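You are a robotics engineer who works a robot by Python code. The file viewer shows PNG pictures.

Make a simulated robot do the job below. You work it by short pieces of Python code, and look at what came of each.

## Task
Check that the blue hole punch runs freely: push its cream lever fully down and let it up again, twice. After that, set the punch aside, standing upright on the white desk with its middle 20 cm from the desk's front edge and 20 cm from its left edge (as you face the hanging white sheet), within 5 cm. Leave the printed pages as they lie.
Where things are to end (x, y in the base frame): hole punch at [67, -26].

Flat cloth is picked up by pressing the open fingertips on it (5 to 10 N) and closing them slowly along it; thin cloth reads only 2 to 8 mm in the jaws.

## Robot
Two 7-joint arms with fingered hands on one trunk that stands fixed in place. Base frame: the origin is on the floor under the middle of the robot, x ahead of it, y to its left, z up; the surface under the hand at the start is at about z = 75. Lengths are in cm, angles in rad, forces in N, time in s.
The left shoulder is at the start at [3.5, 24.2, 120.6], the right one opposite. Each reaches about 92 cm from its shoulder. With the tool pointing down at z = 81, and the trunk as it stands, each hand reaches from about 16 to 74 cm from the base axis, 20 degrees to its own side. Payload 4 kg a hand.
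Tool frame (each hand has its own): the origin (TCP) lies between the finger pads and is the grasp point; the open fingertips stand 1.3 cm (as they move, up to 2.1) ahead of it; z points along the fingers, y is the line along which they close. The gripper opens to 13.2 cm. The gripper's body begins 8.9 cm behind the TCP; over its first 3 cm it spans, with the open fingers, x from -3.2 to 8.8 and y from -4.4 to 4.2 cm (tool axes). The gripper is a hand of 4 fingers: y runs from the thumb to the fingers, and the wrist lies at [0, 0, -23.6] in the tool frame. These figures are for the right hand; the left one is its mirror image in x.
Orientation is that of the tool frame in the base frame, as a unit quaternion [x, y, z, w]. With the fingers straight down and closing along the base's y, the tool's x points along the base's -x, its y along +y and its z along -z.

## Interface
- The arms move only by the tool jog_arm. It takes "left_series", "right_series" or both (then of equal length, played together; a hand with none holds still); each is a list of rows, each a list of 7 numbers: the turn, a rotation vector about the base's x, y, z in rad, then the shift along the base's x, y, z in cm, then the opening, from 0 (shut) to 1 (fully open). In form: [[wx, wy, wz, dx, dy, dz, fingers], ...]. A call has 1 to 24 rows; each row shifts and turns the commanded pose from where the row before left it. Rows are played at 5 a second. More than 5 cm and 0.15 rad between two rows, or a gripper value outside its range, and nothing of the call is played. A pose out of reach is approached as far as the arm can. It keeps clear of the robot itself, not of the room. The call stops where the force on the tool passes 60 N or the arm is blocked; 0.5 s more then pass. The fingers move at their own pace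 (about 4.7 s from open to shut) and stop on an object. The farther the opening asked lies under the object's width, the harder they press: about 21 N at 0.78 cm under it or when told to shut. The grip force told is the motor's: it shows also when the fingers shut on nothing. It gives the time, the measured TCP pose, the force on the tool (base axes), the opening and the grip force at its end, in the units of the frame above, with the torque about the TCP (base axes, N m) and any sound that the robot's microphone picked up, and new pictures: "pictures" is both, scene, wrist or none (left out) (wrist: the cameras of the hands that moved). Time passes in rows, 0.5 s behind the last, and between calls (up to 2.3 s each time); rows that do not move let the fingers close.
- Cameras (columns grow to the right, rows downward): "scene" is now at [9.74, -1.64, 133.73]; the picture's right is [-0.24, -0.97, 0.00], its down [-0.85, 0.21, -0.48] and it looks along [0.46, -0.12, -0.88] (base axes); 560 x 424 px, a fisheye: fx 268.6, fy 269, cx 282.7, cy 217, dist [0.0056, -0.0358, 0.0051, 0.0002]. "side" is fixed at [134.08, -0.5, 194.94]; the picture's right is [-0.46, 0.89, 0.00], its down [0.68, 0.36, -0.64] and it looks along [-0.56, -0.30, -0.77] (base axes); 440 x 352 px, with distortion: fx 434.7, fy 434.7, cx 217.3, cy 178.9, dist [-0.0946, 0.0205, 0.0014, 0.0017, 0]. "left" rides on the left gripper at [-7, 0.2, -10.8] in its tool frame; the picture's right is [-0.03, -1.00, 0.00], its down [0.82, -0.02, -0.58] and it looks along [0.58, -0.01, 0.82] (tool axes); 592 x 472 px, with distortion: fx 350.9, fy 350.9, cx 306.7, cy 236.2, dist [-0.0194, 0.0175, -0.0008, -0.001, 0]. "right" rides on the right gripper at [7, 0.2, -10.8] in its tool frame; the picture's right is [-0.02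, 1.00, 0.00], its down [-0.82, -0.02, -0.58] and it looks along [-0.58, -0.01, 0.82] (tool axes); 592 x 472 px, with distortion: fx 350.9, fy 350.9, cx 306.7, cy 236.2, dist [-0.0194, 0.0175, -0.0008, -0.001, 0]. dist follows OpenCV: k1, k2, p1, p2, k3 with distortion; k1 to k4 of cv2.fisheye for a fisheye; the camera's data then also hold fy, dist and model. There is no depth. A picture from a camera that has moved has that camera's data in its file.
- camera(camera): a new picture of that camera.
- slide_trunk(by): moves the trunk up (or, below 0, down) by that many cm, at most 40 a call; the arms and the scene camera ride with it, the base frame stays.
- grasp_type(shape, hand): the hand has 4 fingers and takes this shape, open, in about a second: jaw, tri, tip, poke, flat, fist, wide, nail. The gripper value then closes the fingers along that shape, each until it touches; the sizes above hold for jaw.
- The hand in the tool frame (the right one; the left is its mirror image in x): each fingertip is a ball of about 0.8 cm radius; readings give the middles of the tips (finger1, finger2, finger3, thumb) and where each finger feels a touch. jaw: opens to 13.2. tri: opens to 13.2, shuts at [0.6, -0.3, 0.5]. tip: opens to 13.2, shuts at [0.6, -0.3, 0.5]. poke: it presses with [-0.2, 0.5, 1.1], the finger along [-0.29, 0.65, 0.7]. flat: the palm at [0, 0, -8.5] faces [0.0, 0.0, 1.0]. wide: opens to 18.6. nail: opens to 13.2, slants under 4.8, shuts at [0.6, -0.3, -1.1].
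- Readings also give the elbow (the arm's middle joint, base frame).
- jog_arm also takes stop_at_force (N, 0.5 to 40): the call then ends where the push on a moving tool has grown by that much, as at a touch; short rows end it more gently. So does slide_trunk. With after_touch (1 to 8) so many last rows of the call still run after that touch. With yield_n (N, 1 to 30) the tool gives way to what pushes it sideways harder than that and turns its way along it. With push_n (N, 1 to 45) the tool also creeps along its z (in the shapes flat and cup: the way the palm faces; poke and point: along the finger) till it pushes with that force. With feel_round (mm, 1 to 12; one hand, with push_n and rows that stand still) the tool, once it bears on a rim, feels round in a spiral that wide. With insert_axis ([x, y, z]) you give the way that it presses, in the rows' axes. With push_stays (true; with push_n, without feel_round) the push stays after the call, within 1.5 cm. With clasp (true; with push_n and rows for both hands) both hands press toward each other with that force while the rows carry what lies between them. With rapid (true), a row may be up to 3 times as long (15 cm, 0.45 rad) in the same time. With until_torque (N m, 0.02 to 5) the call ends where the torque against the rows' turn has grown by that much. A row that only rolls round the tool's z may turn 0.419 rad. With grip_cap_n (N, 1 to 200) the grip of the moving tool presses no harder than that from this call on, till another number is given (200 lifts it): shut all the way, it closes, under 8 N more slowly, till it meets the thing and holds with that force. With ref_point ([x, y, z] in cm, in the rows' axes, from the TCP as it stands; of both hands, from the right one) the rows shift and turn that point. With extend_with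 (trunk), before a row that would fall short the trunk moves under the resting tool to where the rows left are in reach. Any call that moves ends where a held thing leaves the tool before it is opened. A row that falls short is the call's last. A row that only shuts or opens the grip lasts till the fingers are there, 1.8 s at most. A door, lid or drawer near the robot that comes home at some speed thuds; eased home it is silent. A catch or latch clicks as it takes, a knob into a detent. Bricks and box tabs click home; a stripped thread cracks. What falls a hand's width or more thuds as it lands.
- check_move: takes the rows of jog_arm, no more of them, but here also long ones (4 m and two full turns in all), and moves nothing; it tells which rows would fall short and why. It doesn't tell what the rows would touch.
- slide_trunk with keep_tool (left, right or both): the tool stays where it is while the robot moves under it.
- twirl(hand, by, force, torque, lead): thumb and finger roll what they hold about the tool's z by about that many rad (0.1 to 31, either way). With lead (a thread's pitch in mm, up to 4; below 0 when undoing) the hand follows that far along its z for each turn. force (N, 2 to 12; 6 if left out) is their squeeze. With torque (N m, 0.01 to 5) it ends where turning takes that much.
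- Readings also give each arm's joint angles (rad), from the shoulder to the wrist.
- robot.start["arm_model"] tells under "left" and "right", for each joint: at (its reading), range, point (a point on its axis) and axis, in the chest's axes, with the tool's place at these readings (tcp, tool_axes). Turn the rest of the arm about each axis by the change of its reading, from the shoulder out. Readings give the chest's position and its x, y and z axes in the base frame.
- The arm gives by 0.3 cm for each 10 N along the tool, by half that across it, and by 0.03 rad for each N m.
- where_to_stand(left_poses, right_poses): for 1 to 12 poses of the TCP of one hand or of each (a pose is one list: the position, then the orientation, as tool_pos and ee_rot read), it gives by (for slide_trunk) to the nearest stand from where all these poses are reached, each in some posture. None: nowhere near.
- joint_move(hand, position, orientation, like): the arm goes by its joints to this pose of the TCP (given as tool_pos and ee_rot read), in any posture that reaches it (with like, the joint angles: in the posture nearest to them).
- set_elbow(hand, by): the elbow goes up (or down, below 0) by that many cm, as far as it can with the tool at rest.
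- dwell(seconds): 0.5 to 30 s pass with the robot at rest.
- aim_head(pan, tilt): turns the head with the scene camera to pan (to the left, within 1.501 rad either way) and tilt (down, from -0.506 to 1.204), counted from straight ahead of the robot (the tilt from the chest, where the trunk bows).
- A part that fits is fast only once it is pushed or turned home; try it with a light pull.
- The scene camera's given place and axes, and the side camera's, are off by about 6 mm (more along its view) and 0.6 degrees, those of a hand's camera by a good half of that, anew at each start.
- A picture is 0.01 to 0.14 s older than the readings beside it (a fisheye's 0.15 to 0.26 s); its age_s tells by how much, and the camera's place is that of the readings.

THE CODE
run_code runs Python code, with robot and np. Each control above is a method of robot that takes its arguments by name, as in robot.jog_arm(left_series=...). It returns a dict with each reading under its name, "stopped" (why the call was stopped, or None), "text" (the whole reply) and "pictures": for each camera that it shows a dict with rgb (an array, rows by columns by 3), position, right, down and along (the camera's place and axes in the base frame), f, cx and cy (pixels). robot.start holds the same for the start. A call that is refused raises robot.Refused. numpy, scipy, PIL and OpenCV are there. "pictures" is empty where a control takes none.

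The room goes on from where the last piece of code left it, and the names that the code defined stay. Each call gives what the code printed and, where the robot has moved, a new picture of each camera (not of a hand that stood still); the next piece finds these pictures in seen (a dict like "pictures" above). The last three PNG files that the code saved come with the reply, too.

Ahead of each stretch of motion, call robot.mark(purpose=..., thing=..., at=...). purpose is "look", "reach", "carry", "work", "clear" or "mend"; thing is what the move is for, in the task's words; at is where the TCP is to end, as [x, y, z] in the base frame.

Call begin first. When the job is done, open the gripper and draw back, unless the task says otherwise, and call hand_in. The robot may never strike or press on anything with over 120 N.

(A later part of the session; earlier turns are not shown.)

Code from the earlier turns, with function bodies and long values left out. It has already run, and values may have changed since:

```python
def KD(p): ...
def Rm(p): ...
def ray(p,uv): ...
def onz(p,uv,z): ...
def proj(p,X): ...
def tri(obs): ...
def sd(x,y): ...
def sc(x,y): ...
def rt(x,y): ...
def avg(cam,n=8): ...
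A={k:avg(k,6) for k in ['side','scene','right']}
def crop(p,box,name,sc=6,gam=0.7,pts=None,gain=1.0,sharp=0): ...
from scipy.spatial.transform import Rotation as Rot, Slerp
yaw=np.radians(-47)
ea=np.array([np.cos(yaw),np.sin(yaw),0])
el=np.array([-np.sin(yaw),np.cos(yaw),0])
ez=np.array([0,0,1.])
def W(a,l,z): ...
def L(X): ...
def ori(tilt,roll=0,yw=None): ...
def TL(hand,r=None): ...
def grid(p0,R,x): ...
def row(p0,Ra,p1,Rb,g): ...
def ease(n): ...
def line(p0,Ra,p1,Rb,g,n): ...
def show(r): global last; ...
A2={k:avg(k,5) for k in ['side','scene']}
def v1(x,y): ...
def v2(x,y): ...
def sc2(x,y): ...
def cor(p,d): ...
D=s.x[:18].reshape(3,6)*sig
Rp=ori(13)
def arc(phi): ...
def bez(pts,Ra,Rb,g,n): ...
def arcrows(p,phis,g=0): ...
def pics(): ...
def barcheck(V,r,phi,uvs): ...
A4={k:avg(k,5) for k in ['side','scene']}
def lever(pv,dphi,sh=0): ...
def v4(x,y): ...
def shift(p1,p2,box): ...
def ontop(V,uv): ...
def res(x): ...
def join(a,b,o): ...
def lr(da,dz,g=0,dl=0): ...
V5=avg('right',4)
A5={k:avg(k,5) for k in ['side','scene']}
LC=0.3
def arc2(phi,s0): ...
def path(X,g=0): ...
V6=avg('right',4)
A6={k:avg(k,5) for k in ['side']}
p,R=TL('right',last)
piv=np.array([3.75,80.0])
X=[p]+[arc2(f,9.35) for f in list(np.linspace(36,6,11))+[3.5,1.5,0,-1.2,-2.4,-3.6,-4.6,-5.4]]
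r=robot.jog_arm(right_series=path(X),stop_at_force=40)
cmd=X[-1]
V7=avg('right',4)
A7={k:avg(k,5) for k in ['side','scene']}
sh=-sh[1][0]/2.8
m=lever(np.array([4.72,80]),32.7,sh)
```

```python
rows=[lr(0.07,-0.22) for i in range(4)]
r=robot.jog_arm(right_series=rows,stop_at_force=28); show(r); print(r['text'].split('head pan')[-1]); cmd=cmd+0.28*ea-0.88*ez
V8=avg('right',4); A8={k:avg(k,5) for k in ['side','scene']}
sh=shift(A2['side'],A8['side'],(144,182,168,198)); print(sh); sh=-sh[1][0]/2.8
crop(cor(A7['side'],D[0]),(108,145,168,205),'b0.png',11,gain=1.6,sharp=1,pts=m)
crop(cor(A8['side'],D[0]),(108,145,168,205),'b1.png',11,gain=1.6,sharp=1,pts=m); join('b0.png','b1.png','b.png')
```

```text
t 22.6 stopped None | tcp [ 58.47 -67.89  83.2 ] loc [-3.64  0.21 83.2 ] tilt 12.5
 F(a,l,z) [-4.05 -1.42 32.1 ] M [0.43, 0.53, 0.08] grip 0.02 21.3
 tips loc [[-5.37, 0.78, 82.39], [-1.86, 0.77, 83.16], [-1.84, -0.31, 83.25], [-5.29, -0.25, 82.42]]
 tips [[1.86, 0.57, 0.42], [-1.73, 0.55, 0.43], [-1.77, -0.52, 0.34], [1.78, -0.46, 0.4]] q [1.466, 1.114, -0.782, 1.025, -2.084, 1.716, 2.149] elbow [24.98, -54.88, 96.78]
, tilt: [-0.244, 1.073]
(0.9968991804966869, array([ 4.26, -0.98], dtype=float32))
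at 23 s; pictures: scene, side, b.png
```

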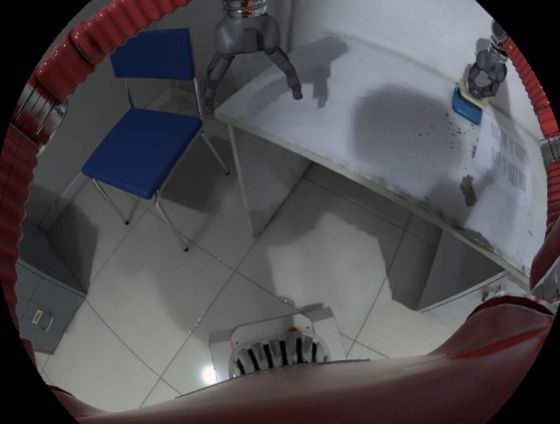

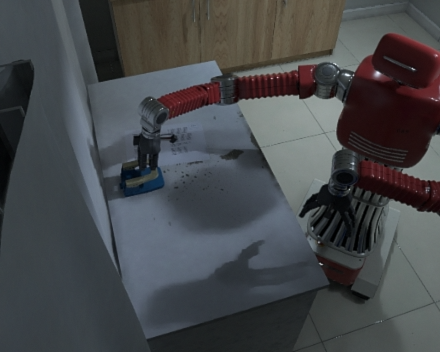

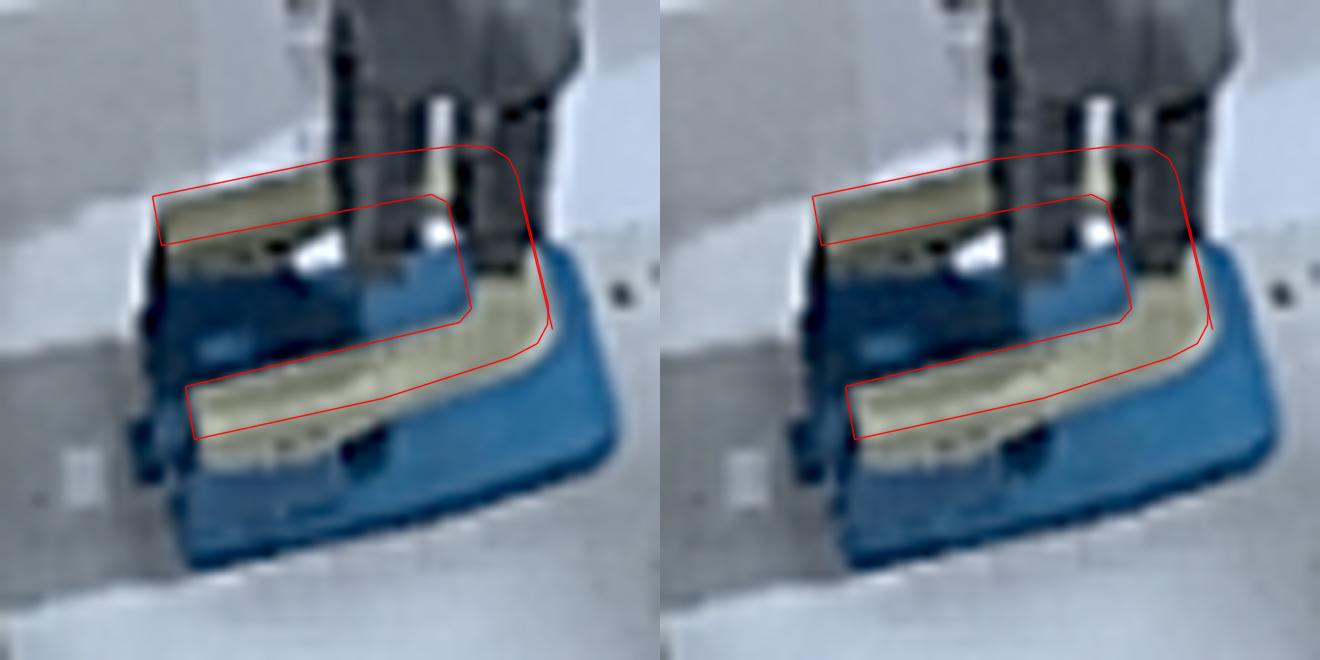

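```python
piv=np.array([3.2,80.0]); LC=0.28
X=[cmd]+[arc2(f,9.1) for f in [-5,-1]+list(np.linspace(3,34,9))]
rows=path(X)
for q in rows[-4:]: q[6]=1
Rg=ori(10,0,yaw+np.radians(1.0)); hov=W(-0.9,0.28,89.5)
rows+=bez([X[-1],W(-1.0,0.28,88.6),hov],Rp,Rg,1,6)
robot.mark(purpose='work',thing='cream lever of the hole punch',at=[float(x) for x in hov])
r=robot.jog_arm(right_series=rows); show(r); print(r['text'].split('head pan')[-1])
```

```text
t 26.4 stopped None | tcp [ 60.38 -69.75  89.55] loc [-0.98  0.34 89.55] tilt 9.9
 F(a,l,z) [0.27 0.43 0.8 ] M [-0.02, -0.02, -0.01] grip 13.12 0.2
 tips loc [[-2.87, 7.75, 88.78], [0.67, 7.8, 89.44], [0.98, -7.05, 89.36], [-2.53, -7.07, 88.72]]
 tips [[1.86, 7.44, 0.47], [-1.74, 7.43, 0.43], [-1.77, -7.43, 0.49], [1.8, -7.38, 0.51]] q [1.787, 0.944, -0.85, 0.637, -2.244, 1.801, 1.918] elbow [30.49, -51.52, 102.12]
, tilt: [-0.244, 1.073]
at 26 s; pictures: scene, right, side
```

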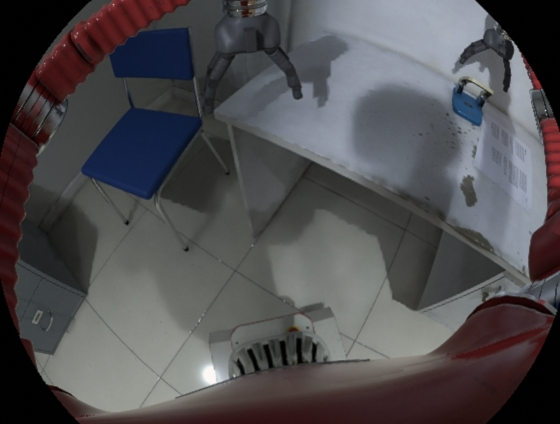

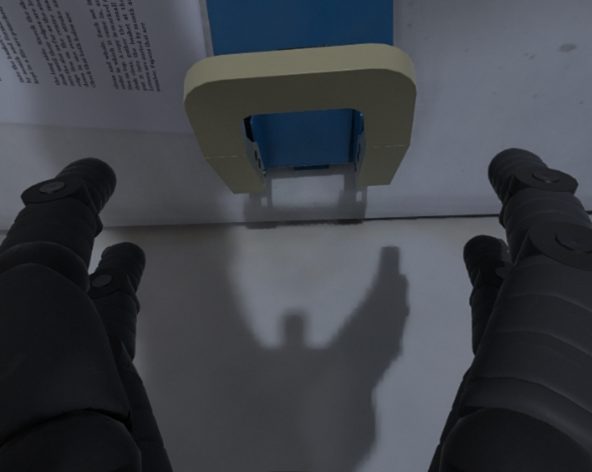

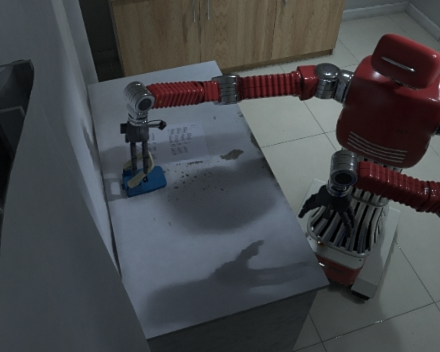

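```python
V9=avg('right',4); A9={k:avg(k,5) for k in ['side','scene']}; c9=cor(V9,D[2])
for n,uv,z in [('rearR',(232.5,193.5),80.3),('rearL',(390,184),80.3),('wideR',(204,158),83.5),('wideL',(410,145.5),83.5),('ft1',(230,80),86.47),('ft2',(370,69.5),86.47)]:
    print(n,L(onz(c9,uv,z)))
sh=shift(A2['side'],A9['side'],(144,182,168,198)); print(sh); sh=-sh[1][0]/2.8
crop(c9,(150,0,450,250),'a.png',3.5,gain=2.5,pts=lever(piv,0,sh))
p,R=TL('right',last); G=W(0.45,0.28,81.5)
for yw in [-46,-25,-10]:
    Re=ori(10,0,np.radians(yw)); E=np.array([67,-26.2,81.5])+(Re*Rg.inv()).apply(1.85*ea)
    pts=[(p,R),(G,Rg),(G+ez*6-ea*1,Rg),((G+E)/2+ez*8,ori(10,0,np.radians((yw-46)/2))),(E+ez*5,Re),(E,Re),(E+ez*14,Re)]
    rows=[row(*pts[i],*pts[i+1],1) for i in range(len(pts)-1)]
    print(yw,E,robot.check_move(right_series=rows)['text'])
```

```text
rearR [ 4.71 -4.51 80.3 ]
rearL [ 4.    5.97 80.3 ]
wideR [-0.1  -4.78 83.5 ]
wideL [-0.75  5.61 83.5 ]
ft1 [-5.13 -2.24 86.47]
ft2 [-5.47  2.62 86.47]
(0.9823083775657055, array([ 6.19, -1.27], dtype=float32))
-46 [ 68.26 -27.55  81.5 ] every row is in reach
right fingertips at the last pose, as now bent (base frame): [[72.4, -21.3, 94.7], [74.8, -23.8, 95.3], [64.2, -34.1, 95.3], [61.6, -31.5, 94.7]]
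-25 [ 68.66 -27.01  81.5 ] every row is in reach
right fingertips at the last pose, as now bent (base frame): [[70.2, -19.7, 94.7], [73.4, -21.2, 95.3], [67.2, -34.6, 95.3], [63.9, -33.0, 94.7]]
-10 [ 68.82 -26.55  81.5 ] every row is in reach
right fingertips at the last pose, as now bent (base frame): [[68.4, -19.0, 94.7], [71.9, -19.7, 95.3], [69.3, -34.2, 95.3], [65.7, -33.6, 94.7]]
at 26 s; pictures: scene, side, a.png
```

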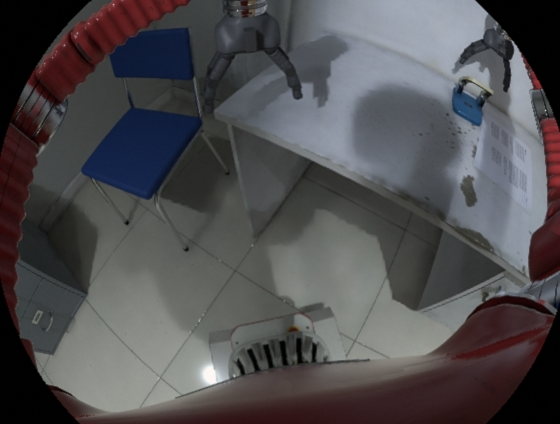

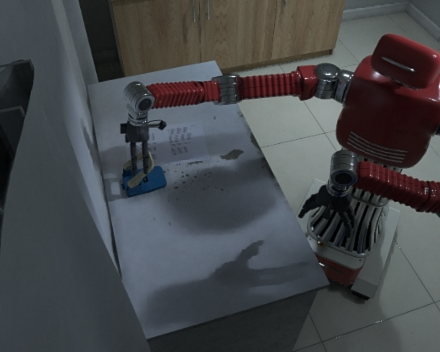

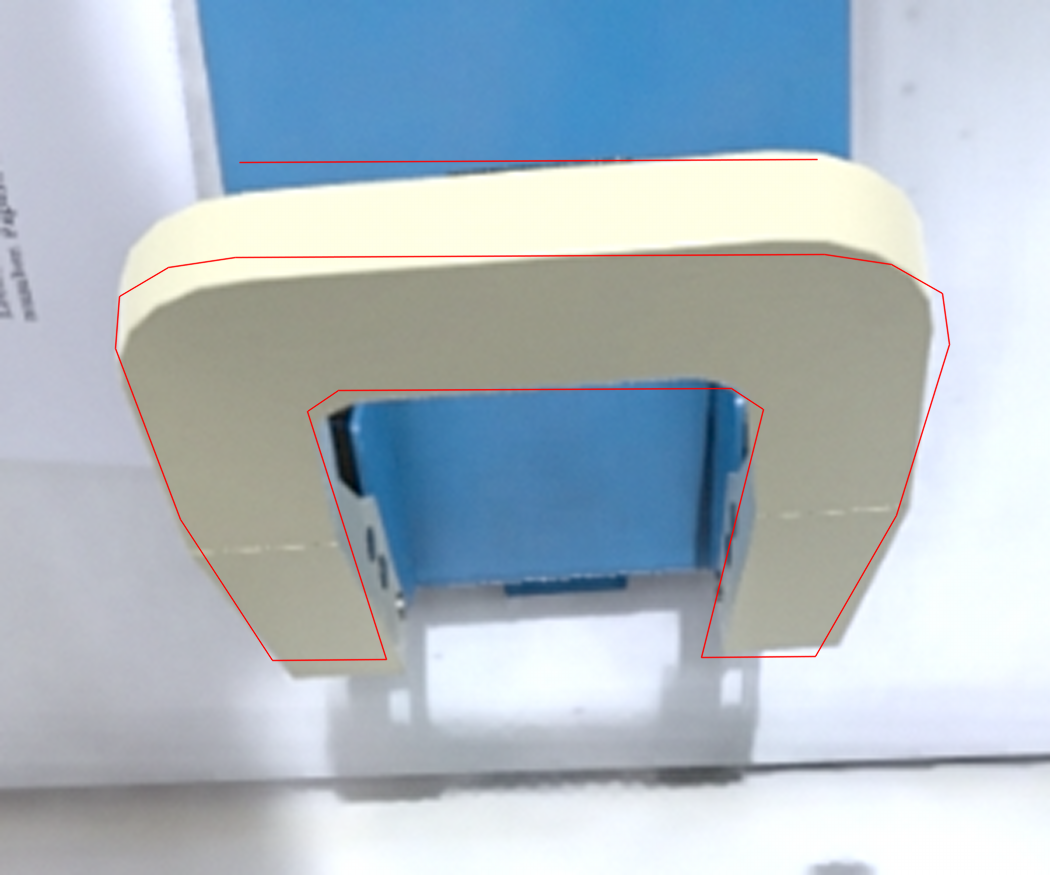

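```python
p,R=TL('right',last); yg=yaw+np.radians(3.7); Rg=ori(10,0,yg); G=W(-0.1,0.44,81.45)
robot.mark(purpose='reach',thing='blue hole punch',at=[float(x) for x in G])
r=robot.jog_arm(right_series=line(p,R,G,Rg,1,10),stop_at_force=5); show(r)
if not r['stopped']:
    r=robot.jog_arm(right_series=[[0,0,0,0,0,0,0.66]]*3,grip_cap_n=20); show(r); print(r['text']); pics()
```

```text
t 30.1 stopped None | tcp [ 61.02 -70.19  81.41] loc [-0.22  0.51 81.41] tilt 10.2
 F(a,l,z) [-0.8   0.75  0.3 ] M [0.0, 0.03, 0.0] grip 13.12 0.1
 tips loc [[-2.44, 7.82, 80.62], [1.09, 8.04, 81.3], [2.08, -6.79, 81.24], [-1.43, -6.96, 80.59]]
 tips [[1.86, 7.44, 0.47], [-1.74, 7.43, 0.43], [-1.77, -7.43, 0.49], [1.8, -7.38, 0.51]] q [1.6, 0.972, -0.827, 0.675, -2.169, 1.66, 1.908] elbow [29.42, -52.35, 98.31]
t 32.7 stopped stopped in row 3 (right hand): the held thing left the tool; the commanded pose is now the measured one | tcp [ 61.03 -70.18  81.4 ] loc [-0.22  0.52 81.4 ] tilt 10.2
 F(a,l,z) [-0.58  0.4  -0.2 ] M [-0.09, -0.1, -0.02] grip 8.84 12.4
 tips loc [[-2.2, 4.16, 80.56], [1.24, 6.13, 81.18], [1.96, -5.0, 81.22], [-1.67, -4.41, 80.47]]
 tips [[1.86, 3.76, 0.52], [-1.75, 5.5, 0.54], [-1.77, -5.65, 0.5], [1.89, -4.83, 0.6]] q [1.6, 0.972, -0.827, 0.674, -2.169, 1.66, 1.908] elbow [29.42, -52.35, 98.31]
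clock: 32.7
left_tool_pos: [54.12, -5.65, 87.11]
left_ee_rot: [0.0, 1.0, -0.001, -0.002]
left_wrist_force: [-0.3, 0.4, -0.6]
left_mean force: [-0.08, -0.08, -0.01]
left_moment: [-0.02, -0.02, -0.01]
left_grip_width: 13.19
left_grasp_force: 0.0
left_shape: jaw
left_fingertips: [[-1.77, 7.42, 0.44], [1.87, 7.37, 0.58], [1.81, -7.39, 0.5], [-1.8, -7.43, 0.55]]
left_joint angles: [1.859, 0.084, -1.346, 1.395, -1.55, 1.808, -0.25]
left_elbow: [43.26, 24.27, 103.22]
right_tool_pos: [61.03, -70.18, 81.4]
right_ee_rot: [0.368, 0.926, -0.033, 0.083]
right_wrist_force: [-0.1, 0.7, -0.2]
right_mean force: [0.13, -0.08, -0.1]
right_moment: [-0.09, -0.1, -0.02]
right_grip_width: 8.84
right_grasp_force: 12.4
right_shape: jaw
right_fingertips: [[1.86, 3.76, 0.52], [-1.75, 5.5, 0.54], [-1.77, -5.65, 0.5], [1.89, -4.83, 0.6]]
right_touch: [[1.55, 4.7, -2.64], [-1.77, 4.95, 0.53], [-1.79, -5.06, 0.46], [1.59, -4.89, -2.74]]
right_joint angles: [1.6, 0.972, -0.827, 0.674, -2.169, 1.66, 1.908]
right_elbow: [29.42, -52.35, 98.31]
right joints allow a turn about the tool's z of: [1.047, -4.887]
trunk travel left (down, up): [-23.3, 52.2]
chest position: [5.95, -0.06, 100.71]
chest axes: [[0.974, 0.0, -0.2264], [0.0, 1.0, 0.0001], [0.2264, -0.0001, 0.974]]
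head pan, tilt: [-0.244, 1.073]
stopped in row 3 (right hand): the held thing left the tool; the commanded pose is now the measured one
at 33 s; pictures: scene, right, side, a.png, b.png
```

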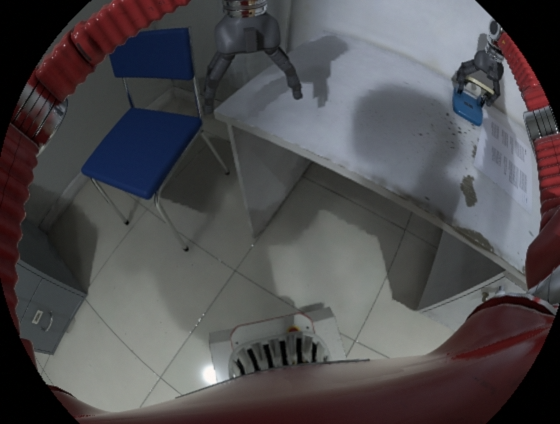

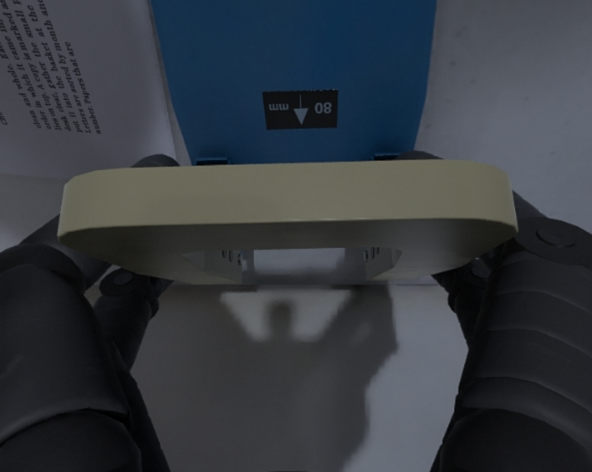

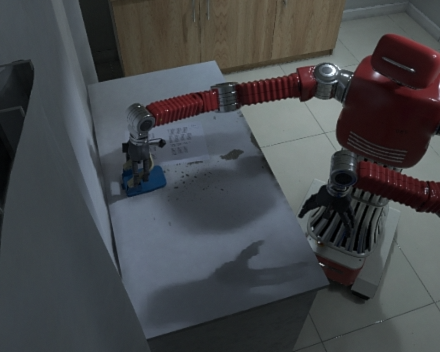

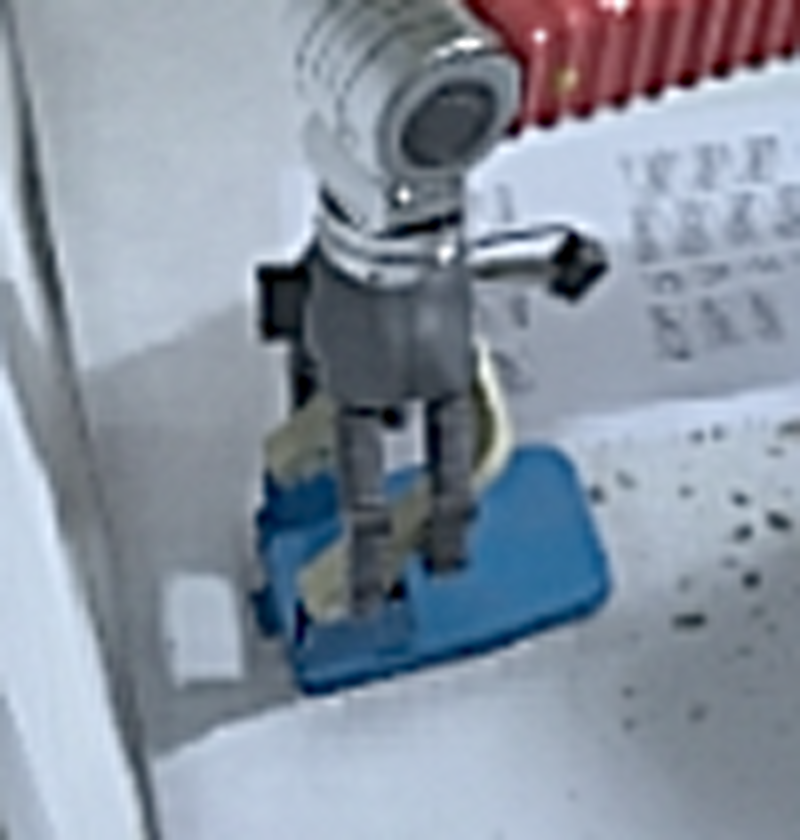

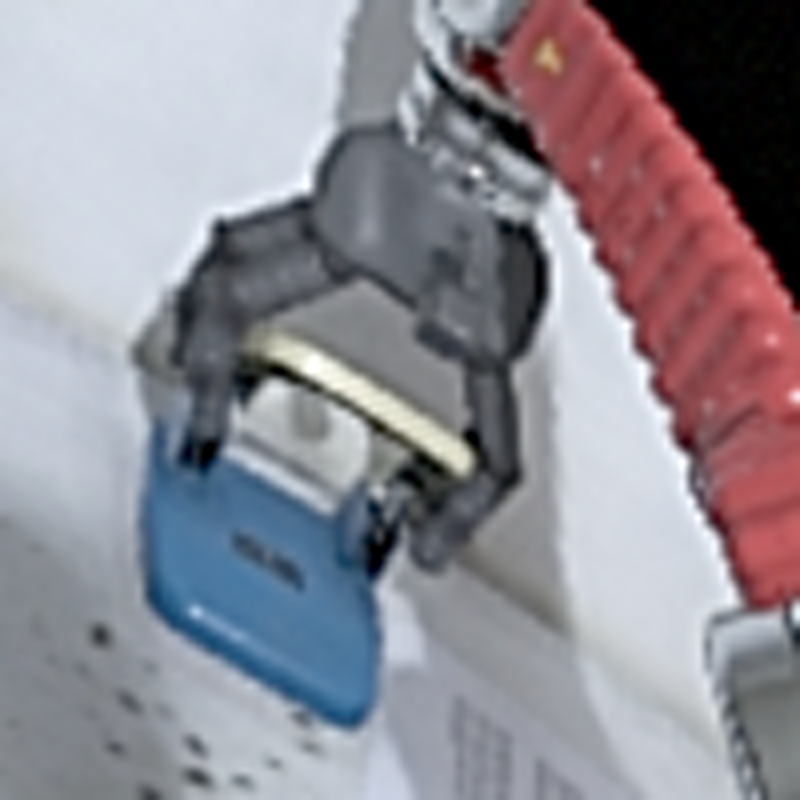

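```python
Vg=seen['right']; p,R=TL('right',last); pg,Rgm=p,R; g=0.62
robot.mark(purpose='carry',thing='blue hole punch',at=[68.6,-27,81.4])
rows=[[0,0,0,0,0,0,g]]+line(p,R,p+ez*4.5-ea*0.8+el*0.5,R,g,7)
r=robot.jog_arm(right_series=rows); show(r); print(r.get('right_touch'),r['text'].split('head pan')[-1]); pics()
```

```text
t 34.7 stopped None | tcp [ 60.85 -69.48  85.94] loc [-0.86  0.87 85.94] tilt 10.3
 F(a,l,z) [ 0.1  -0.77 -3.7 ] M [0.0, 0.01, 0.05] grip 8.65 12.5
 tips loc [[-2.76, 4.79, 85.13], [0.63, 6.46, 85.6], [1.33, -4.57, 85.74], [-2.24, -4.27, 85.02]]
 tips [[1.78, 4.03, 0.49], [-1.74, 5.49, 0.65], [-1.78, -5.56, 0.54], [1.83, -5.04, 0.61]] q [1.682, 0.974, -0.836, 0.71, -2.189, 1.749, 1.925] elbow [29.8, -52.51, 100.04]
[[1.49, 4.83, -2.53], [-1.77, 4.96, 0.4], [-1.79, -4.99, 0.62], [1.6, -4.95, -2.72]] , tilt: [-0.244, 1.073]
at 35 s; pictures: scene, right, side, a.png, b.png
```

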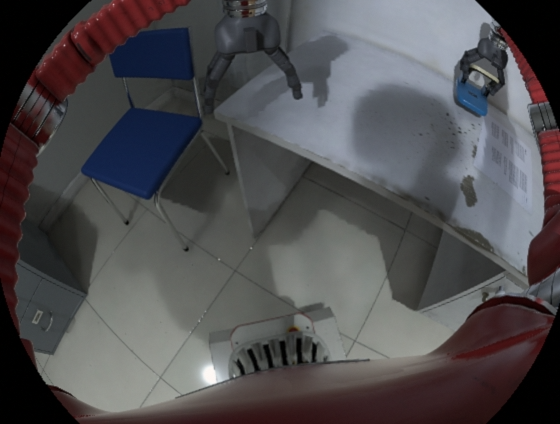

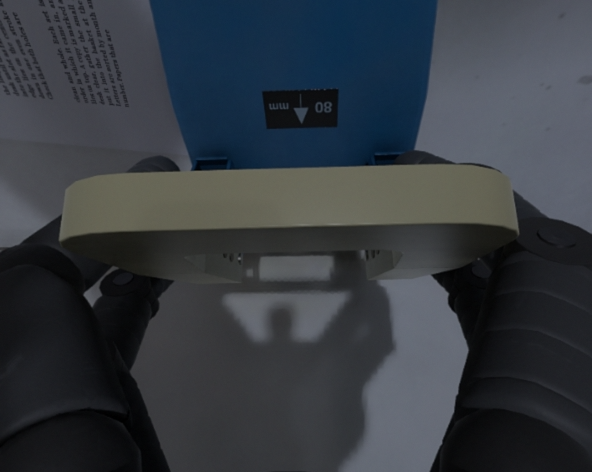

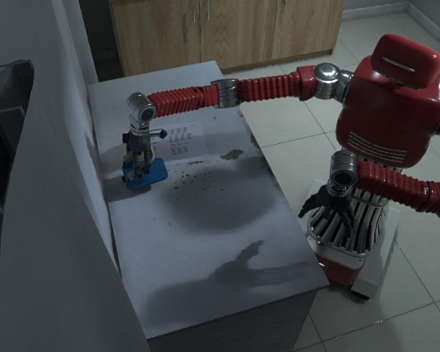

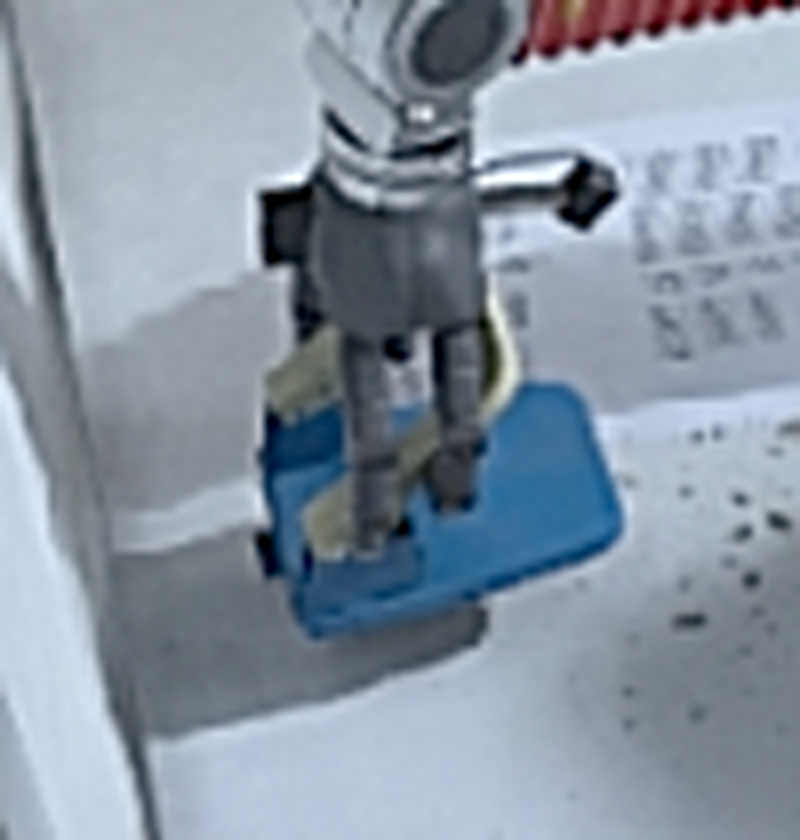

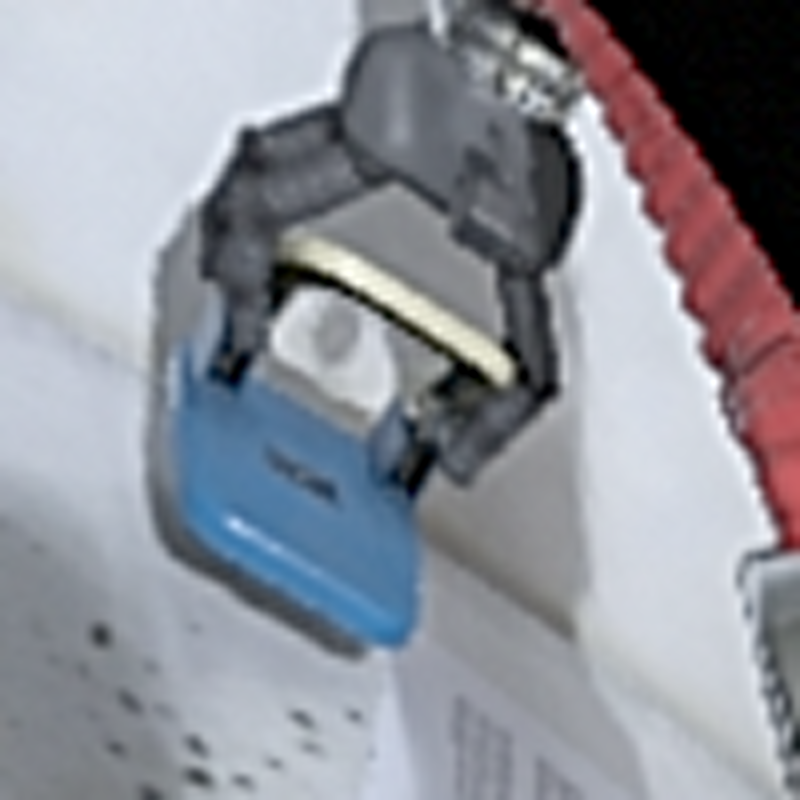

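```python
p,R=TL('right',last); Rz=Rot.from_rotvec(ez*np.radians(22)); Re=Rz*Rgm
off=Rz.apply(pg-W(-2.0,0.35,pg[2])); E=np.array([67,-26.1,pg[2]])+off
rows=bez([p,p+(E-p)*[.3,.3,0]+ez*1+[-2,0,0],E+ez*7+[-0.5,-3,0],E+ez*1.8],R,Re,g,21)
c=robot.check_move(right_series=rows); print(E,c['text'],np.linalg.norm(np.array(rows)[:,3:6],axis=1).max())
if c['text'].startswith('every row'):
    robot.mark(purpose='carry',thing='blue hole punch',at=[float(x) for x in E])
    r=robot.jog_arm(right_series=rows); show(r); print(r.get('right_touch'),r['text'].split('head pan')[-1])
```

```text
[ 68.68 -26.69  81.4 ] every row is in reach
right fingertips at the last pose, as now bent (base frame): [[68.5, -22.2, 82.4], [72.4, -22.1, 82.9], [68.4, -32.5, 82.9], [65.3, -30.6, 82.3]] 3.430553360661694
t 39.4 stopped None | tcp [ 68.61 -26.61  83.04] loc [-26.92  35.78  83.04] tilt 8.9
 F(a,l,z) [-0.28 -0.15 -4.  ] M [-0.01, -0.04, 0.02] grip 8.66 13.1
 tips loc [[-30.13, 38.71, 82.16], [-27.6, 41.52, 82.87], [-22.84, 31.55, 82.76], [-26.31, 30.48, 82.19]]
 tips [[1.75, 4.03, 0.59], [-1.82, 5.47, 0.48], [-1.77, -5.58, 0.59], [1.87, -5.04, 0.54]] q [1.63, 0.599, -1.089, 1.335, -1.963, 1.813, 2.56] elbow [38.32, -41.83, 96.43]
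[[1.64, 4.74, -2.62], [-1.73, 5.06, 0.46], [-1.81, -5.12, 0.51], [1.66, -4.95, -2.78]] , tilt: [-0.244, 1.073]
at 39 s; pictures: scene, right, side
```

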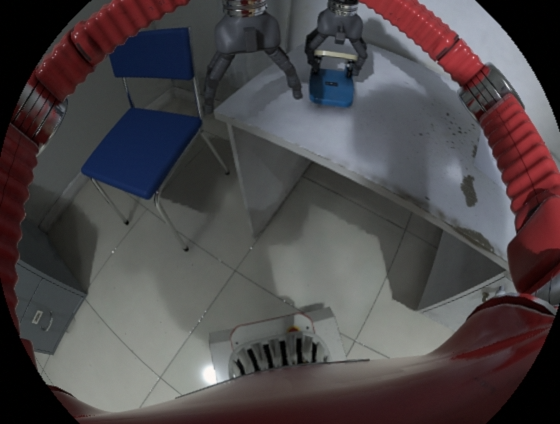

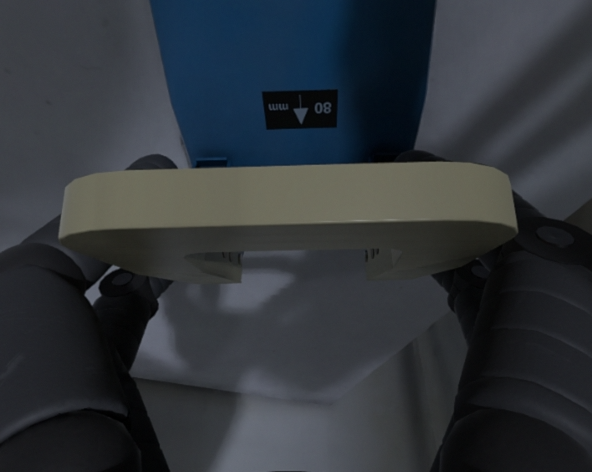

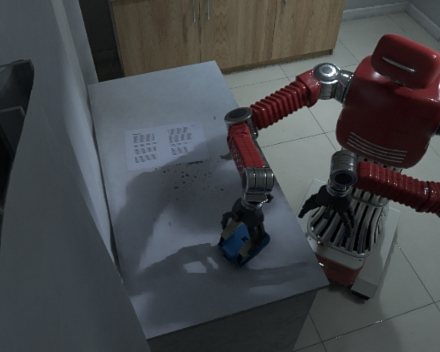

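```python
rows=[[0,0,0,0,0,-d,g] for d in [0.35,0.35,0.3,0.25,0.2,0.15,0.15,0.12]]
r=robot.jog_arm(right_series=rows,stop_at_force=5); show(r); print(r.get('right_touch'),r['text'].split('head pan')[-1])
```

```text
t 41.5 stopped None | tcp [ 68.58 -26.6   81.43] loc [-26.95  35.77  81.43] tilt 9.1
 F(a,l,z) [-0.35 -0.08 -1.1 ] M [-0.03, -0.12, 0.0] grip 8.65 11.9
 tips loc [[-30.15, 38.7, 80.55], [-27.62, 41.51, 81.29], [-22.87, 31.53, 81.14], [-26.34, 30.47, 80.56]]
 tips [[1.75, 4.03, 0.59], [-1.82, 5.47, 0.48], [-1.77, -5.58, 0.59], [1.87, -5.04, 0.54]] q [1.6, 0.607, -1.094, 1.351, -1.974, 1.785, 2.567] elbow [37.97, -41.97, 95.65]
[[1.6, 4.7, -2.59], [-1.83, 5.07, 0.48], [-1.78, -5.15, 0.44], [1.54, -4.93, -2.66]] , tilt: [-0.244, 1.073]
at 42 s; pictures: scene, right, side
```

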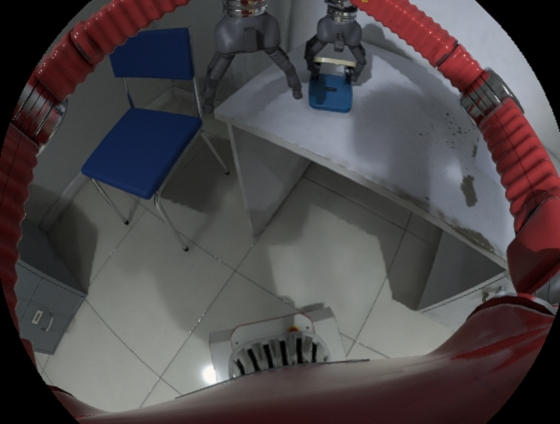

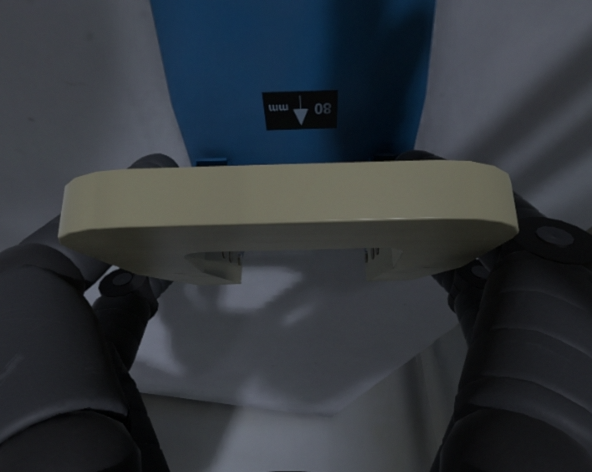

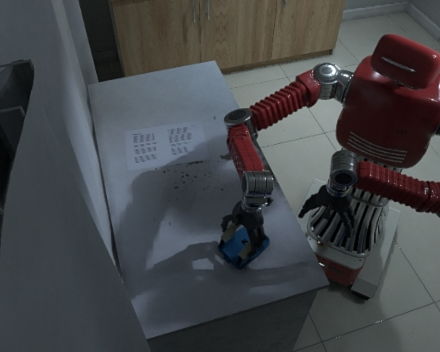

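```python
p,R=TL('right',last); end=p+np.array([-5,-9,19])
rows=bez([p,p+ez*13,p+ez*17,end],R,R,1,11)
c=robot.check_move(right_series=rows); print(c['text'])
robot.mark(purpose='clear',thing='blue hole punch',at=[float(x) for x in end])
r=robot.jog_arm(right_series=[[0,0,0,0,0,0,1]]); show(r); print(r.get('right_touch'))
if c['text'].startswith('every row') and min(abs(t[1]) for t in r['right_fingertips'])>6.9:
    r=robot.jog_arm(right_series=rows); show(r); print(r['text'].split('head pan')[-1])
```

```text
every row is in reach
right fingertips at the last pose, as now bent (base frame): [[63.5, -31.2, 99.4], [67.4, -31.1, 100.2], [63.3, -41.5, 100.2], [60.2, -39.6, 99.4]]
t 43.3 stopped None | tcp [ 68.65 -26.62  81.31] loc [-26.88  35.8   81.31] tilt 9.0
 F(a,l,z) [-0.57  0.12 -0.2 ] M [0.0, 0.02, -0.04] grip 13.17 0.0
 tips loc [[-31.63, 41.75, 80.52], [-28.41, 43.26, 81.15], [-22.01, 29.93, 81.09], [-25.2, 28.41, 80.53]]
 tips [[1.82, 7.41, 0.5], [-1.79, 7.38, 0.5], [-1.79, -7.4, 0.52], [1.78, -7.4, 0.46]] q [1.599, 0.606, -1.096, 1.351, -1.974, 1.785, 2.567] elbow [38.16, -42.05, 95.4]
None
t 46.0 stopped None | tcp [ 63.56 -35.46 100.28] loc [-23.89  26.05 100.28] tilt 9.1
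 F(a,l,z) [ 0.32  0.93 -0.5 ] M [-0.03, 0.0, -0.03] grip 13.19 0.0
 tips loc [[-28.63, 32.0, 99.49], [-25.41, 33.51, 100.12], [-19.02, 20.18, 100.06], [-22.2, 18.66, 99.49]]
 tips [[1.82, 7.41, 0.5], [-1.79, 7.38, 0.5], [-1.79, -7.4, 0.52], [1.78, -7.4, 0.46]] q [2.19, 0.799, -1.504, 1.314, -1.531, 1.861, 2.454] elbow [32.86, -47.42, 110.39]
, tilt: [-0.244, 1.073]
at 46 s; pictures: scene, right, side
```

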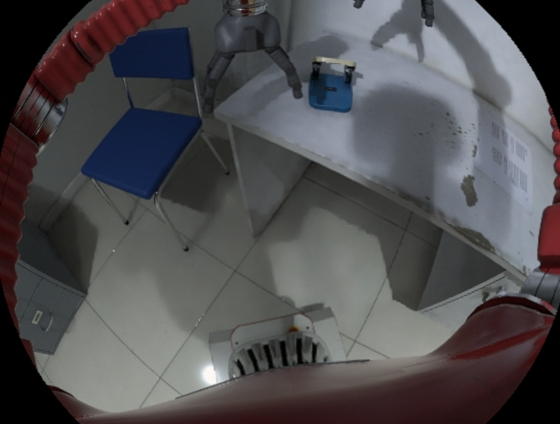

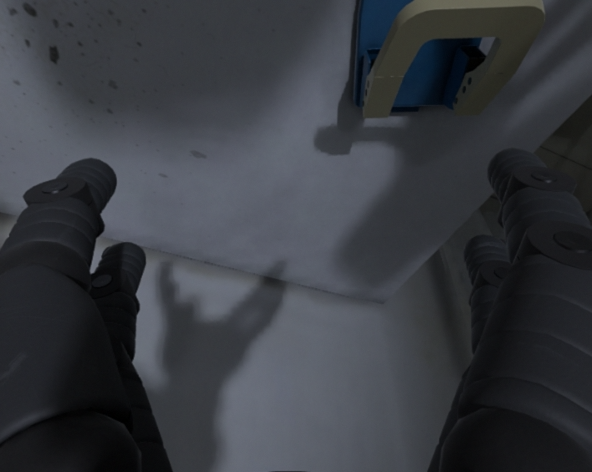

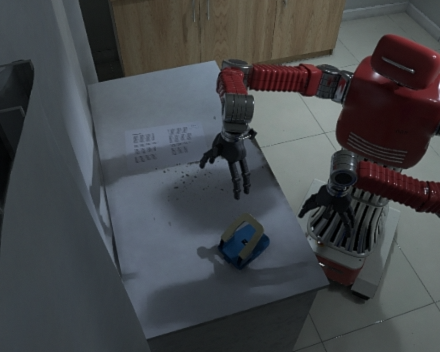

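```python
Af={k:avg(k,5) for k in ['side','scene']}
X=onz(cor(Af['scene'],D[1]),(331,89),76.1); print('middle',X)
fl=np.array([66.98,2.34]); u=np.array([-16.3,-83.2])-fl; u/=np.linalg.norm(u); v=np.array([107.6,-39.11])-fl; v/=np.linalg.norm(v)
print('from left edge',(X[:2]-fl)@u,'from front edge',(X[:2]-fl)@v)
crop(A['side'],(100,110,290,290),'b0.png',4,gain=1.5,sharp=1)
crop(cor(Af['side'],D[0]),(100,110,290,290),'b1.png',4,gain=1.5,sharp=1,pts=[[[67,-26,76.1]]]); join('b0.png','b1.png','b.png')
```

```text
middle [ 66.78 -25.94  76.1 ]
from left edge 20.40384912750704 from front edge 20.056306239304895
at 46 s; pictures: b.png
```

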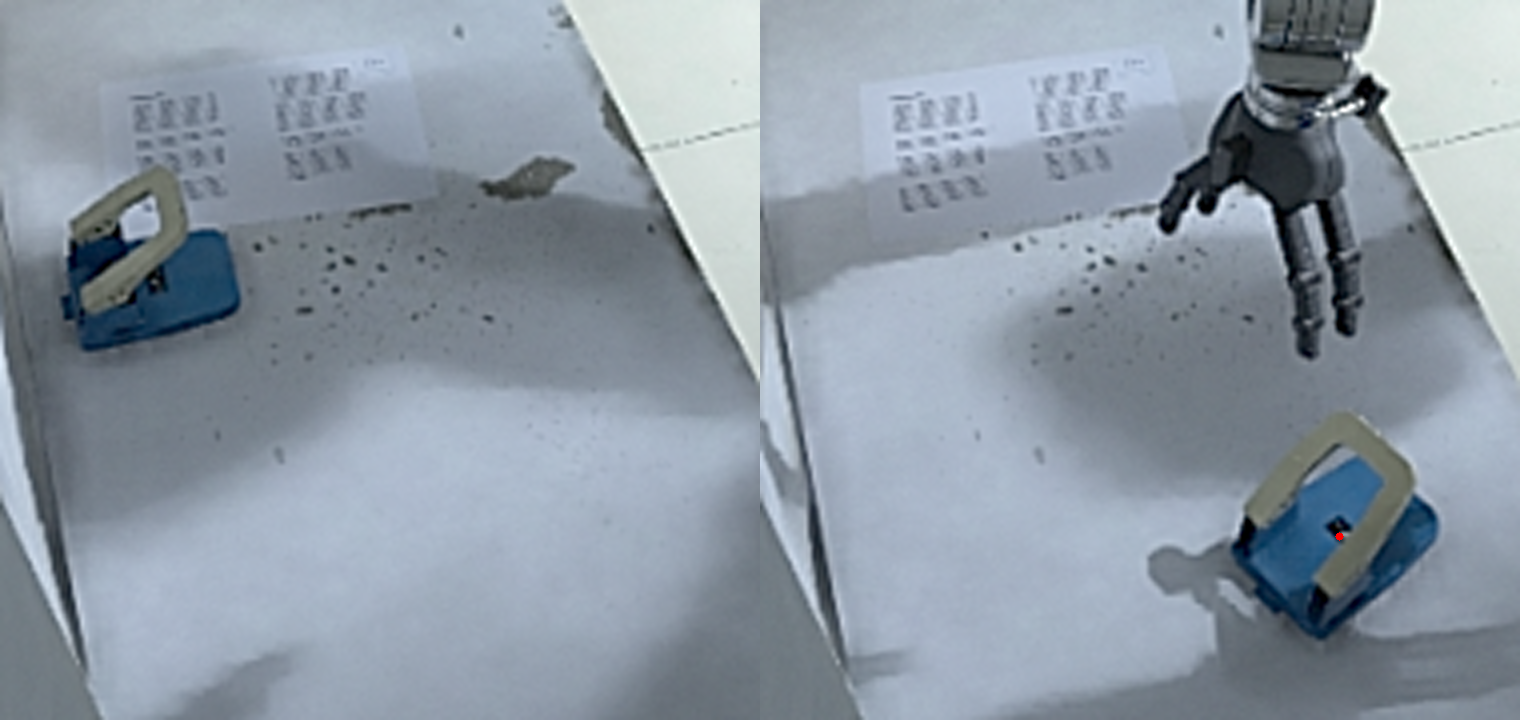

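Request:
hand_in()

```text
Handed in.
```

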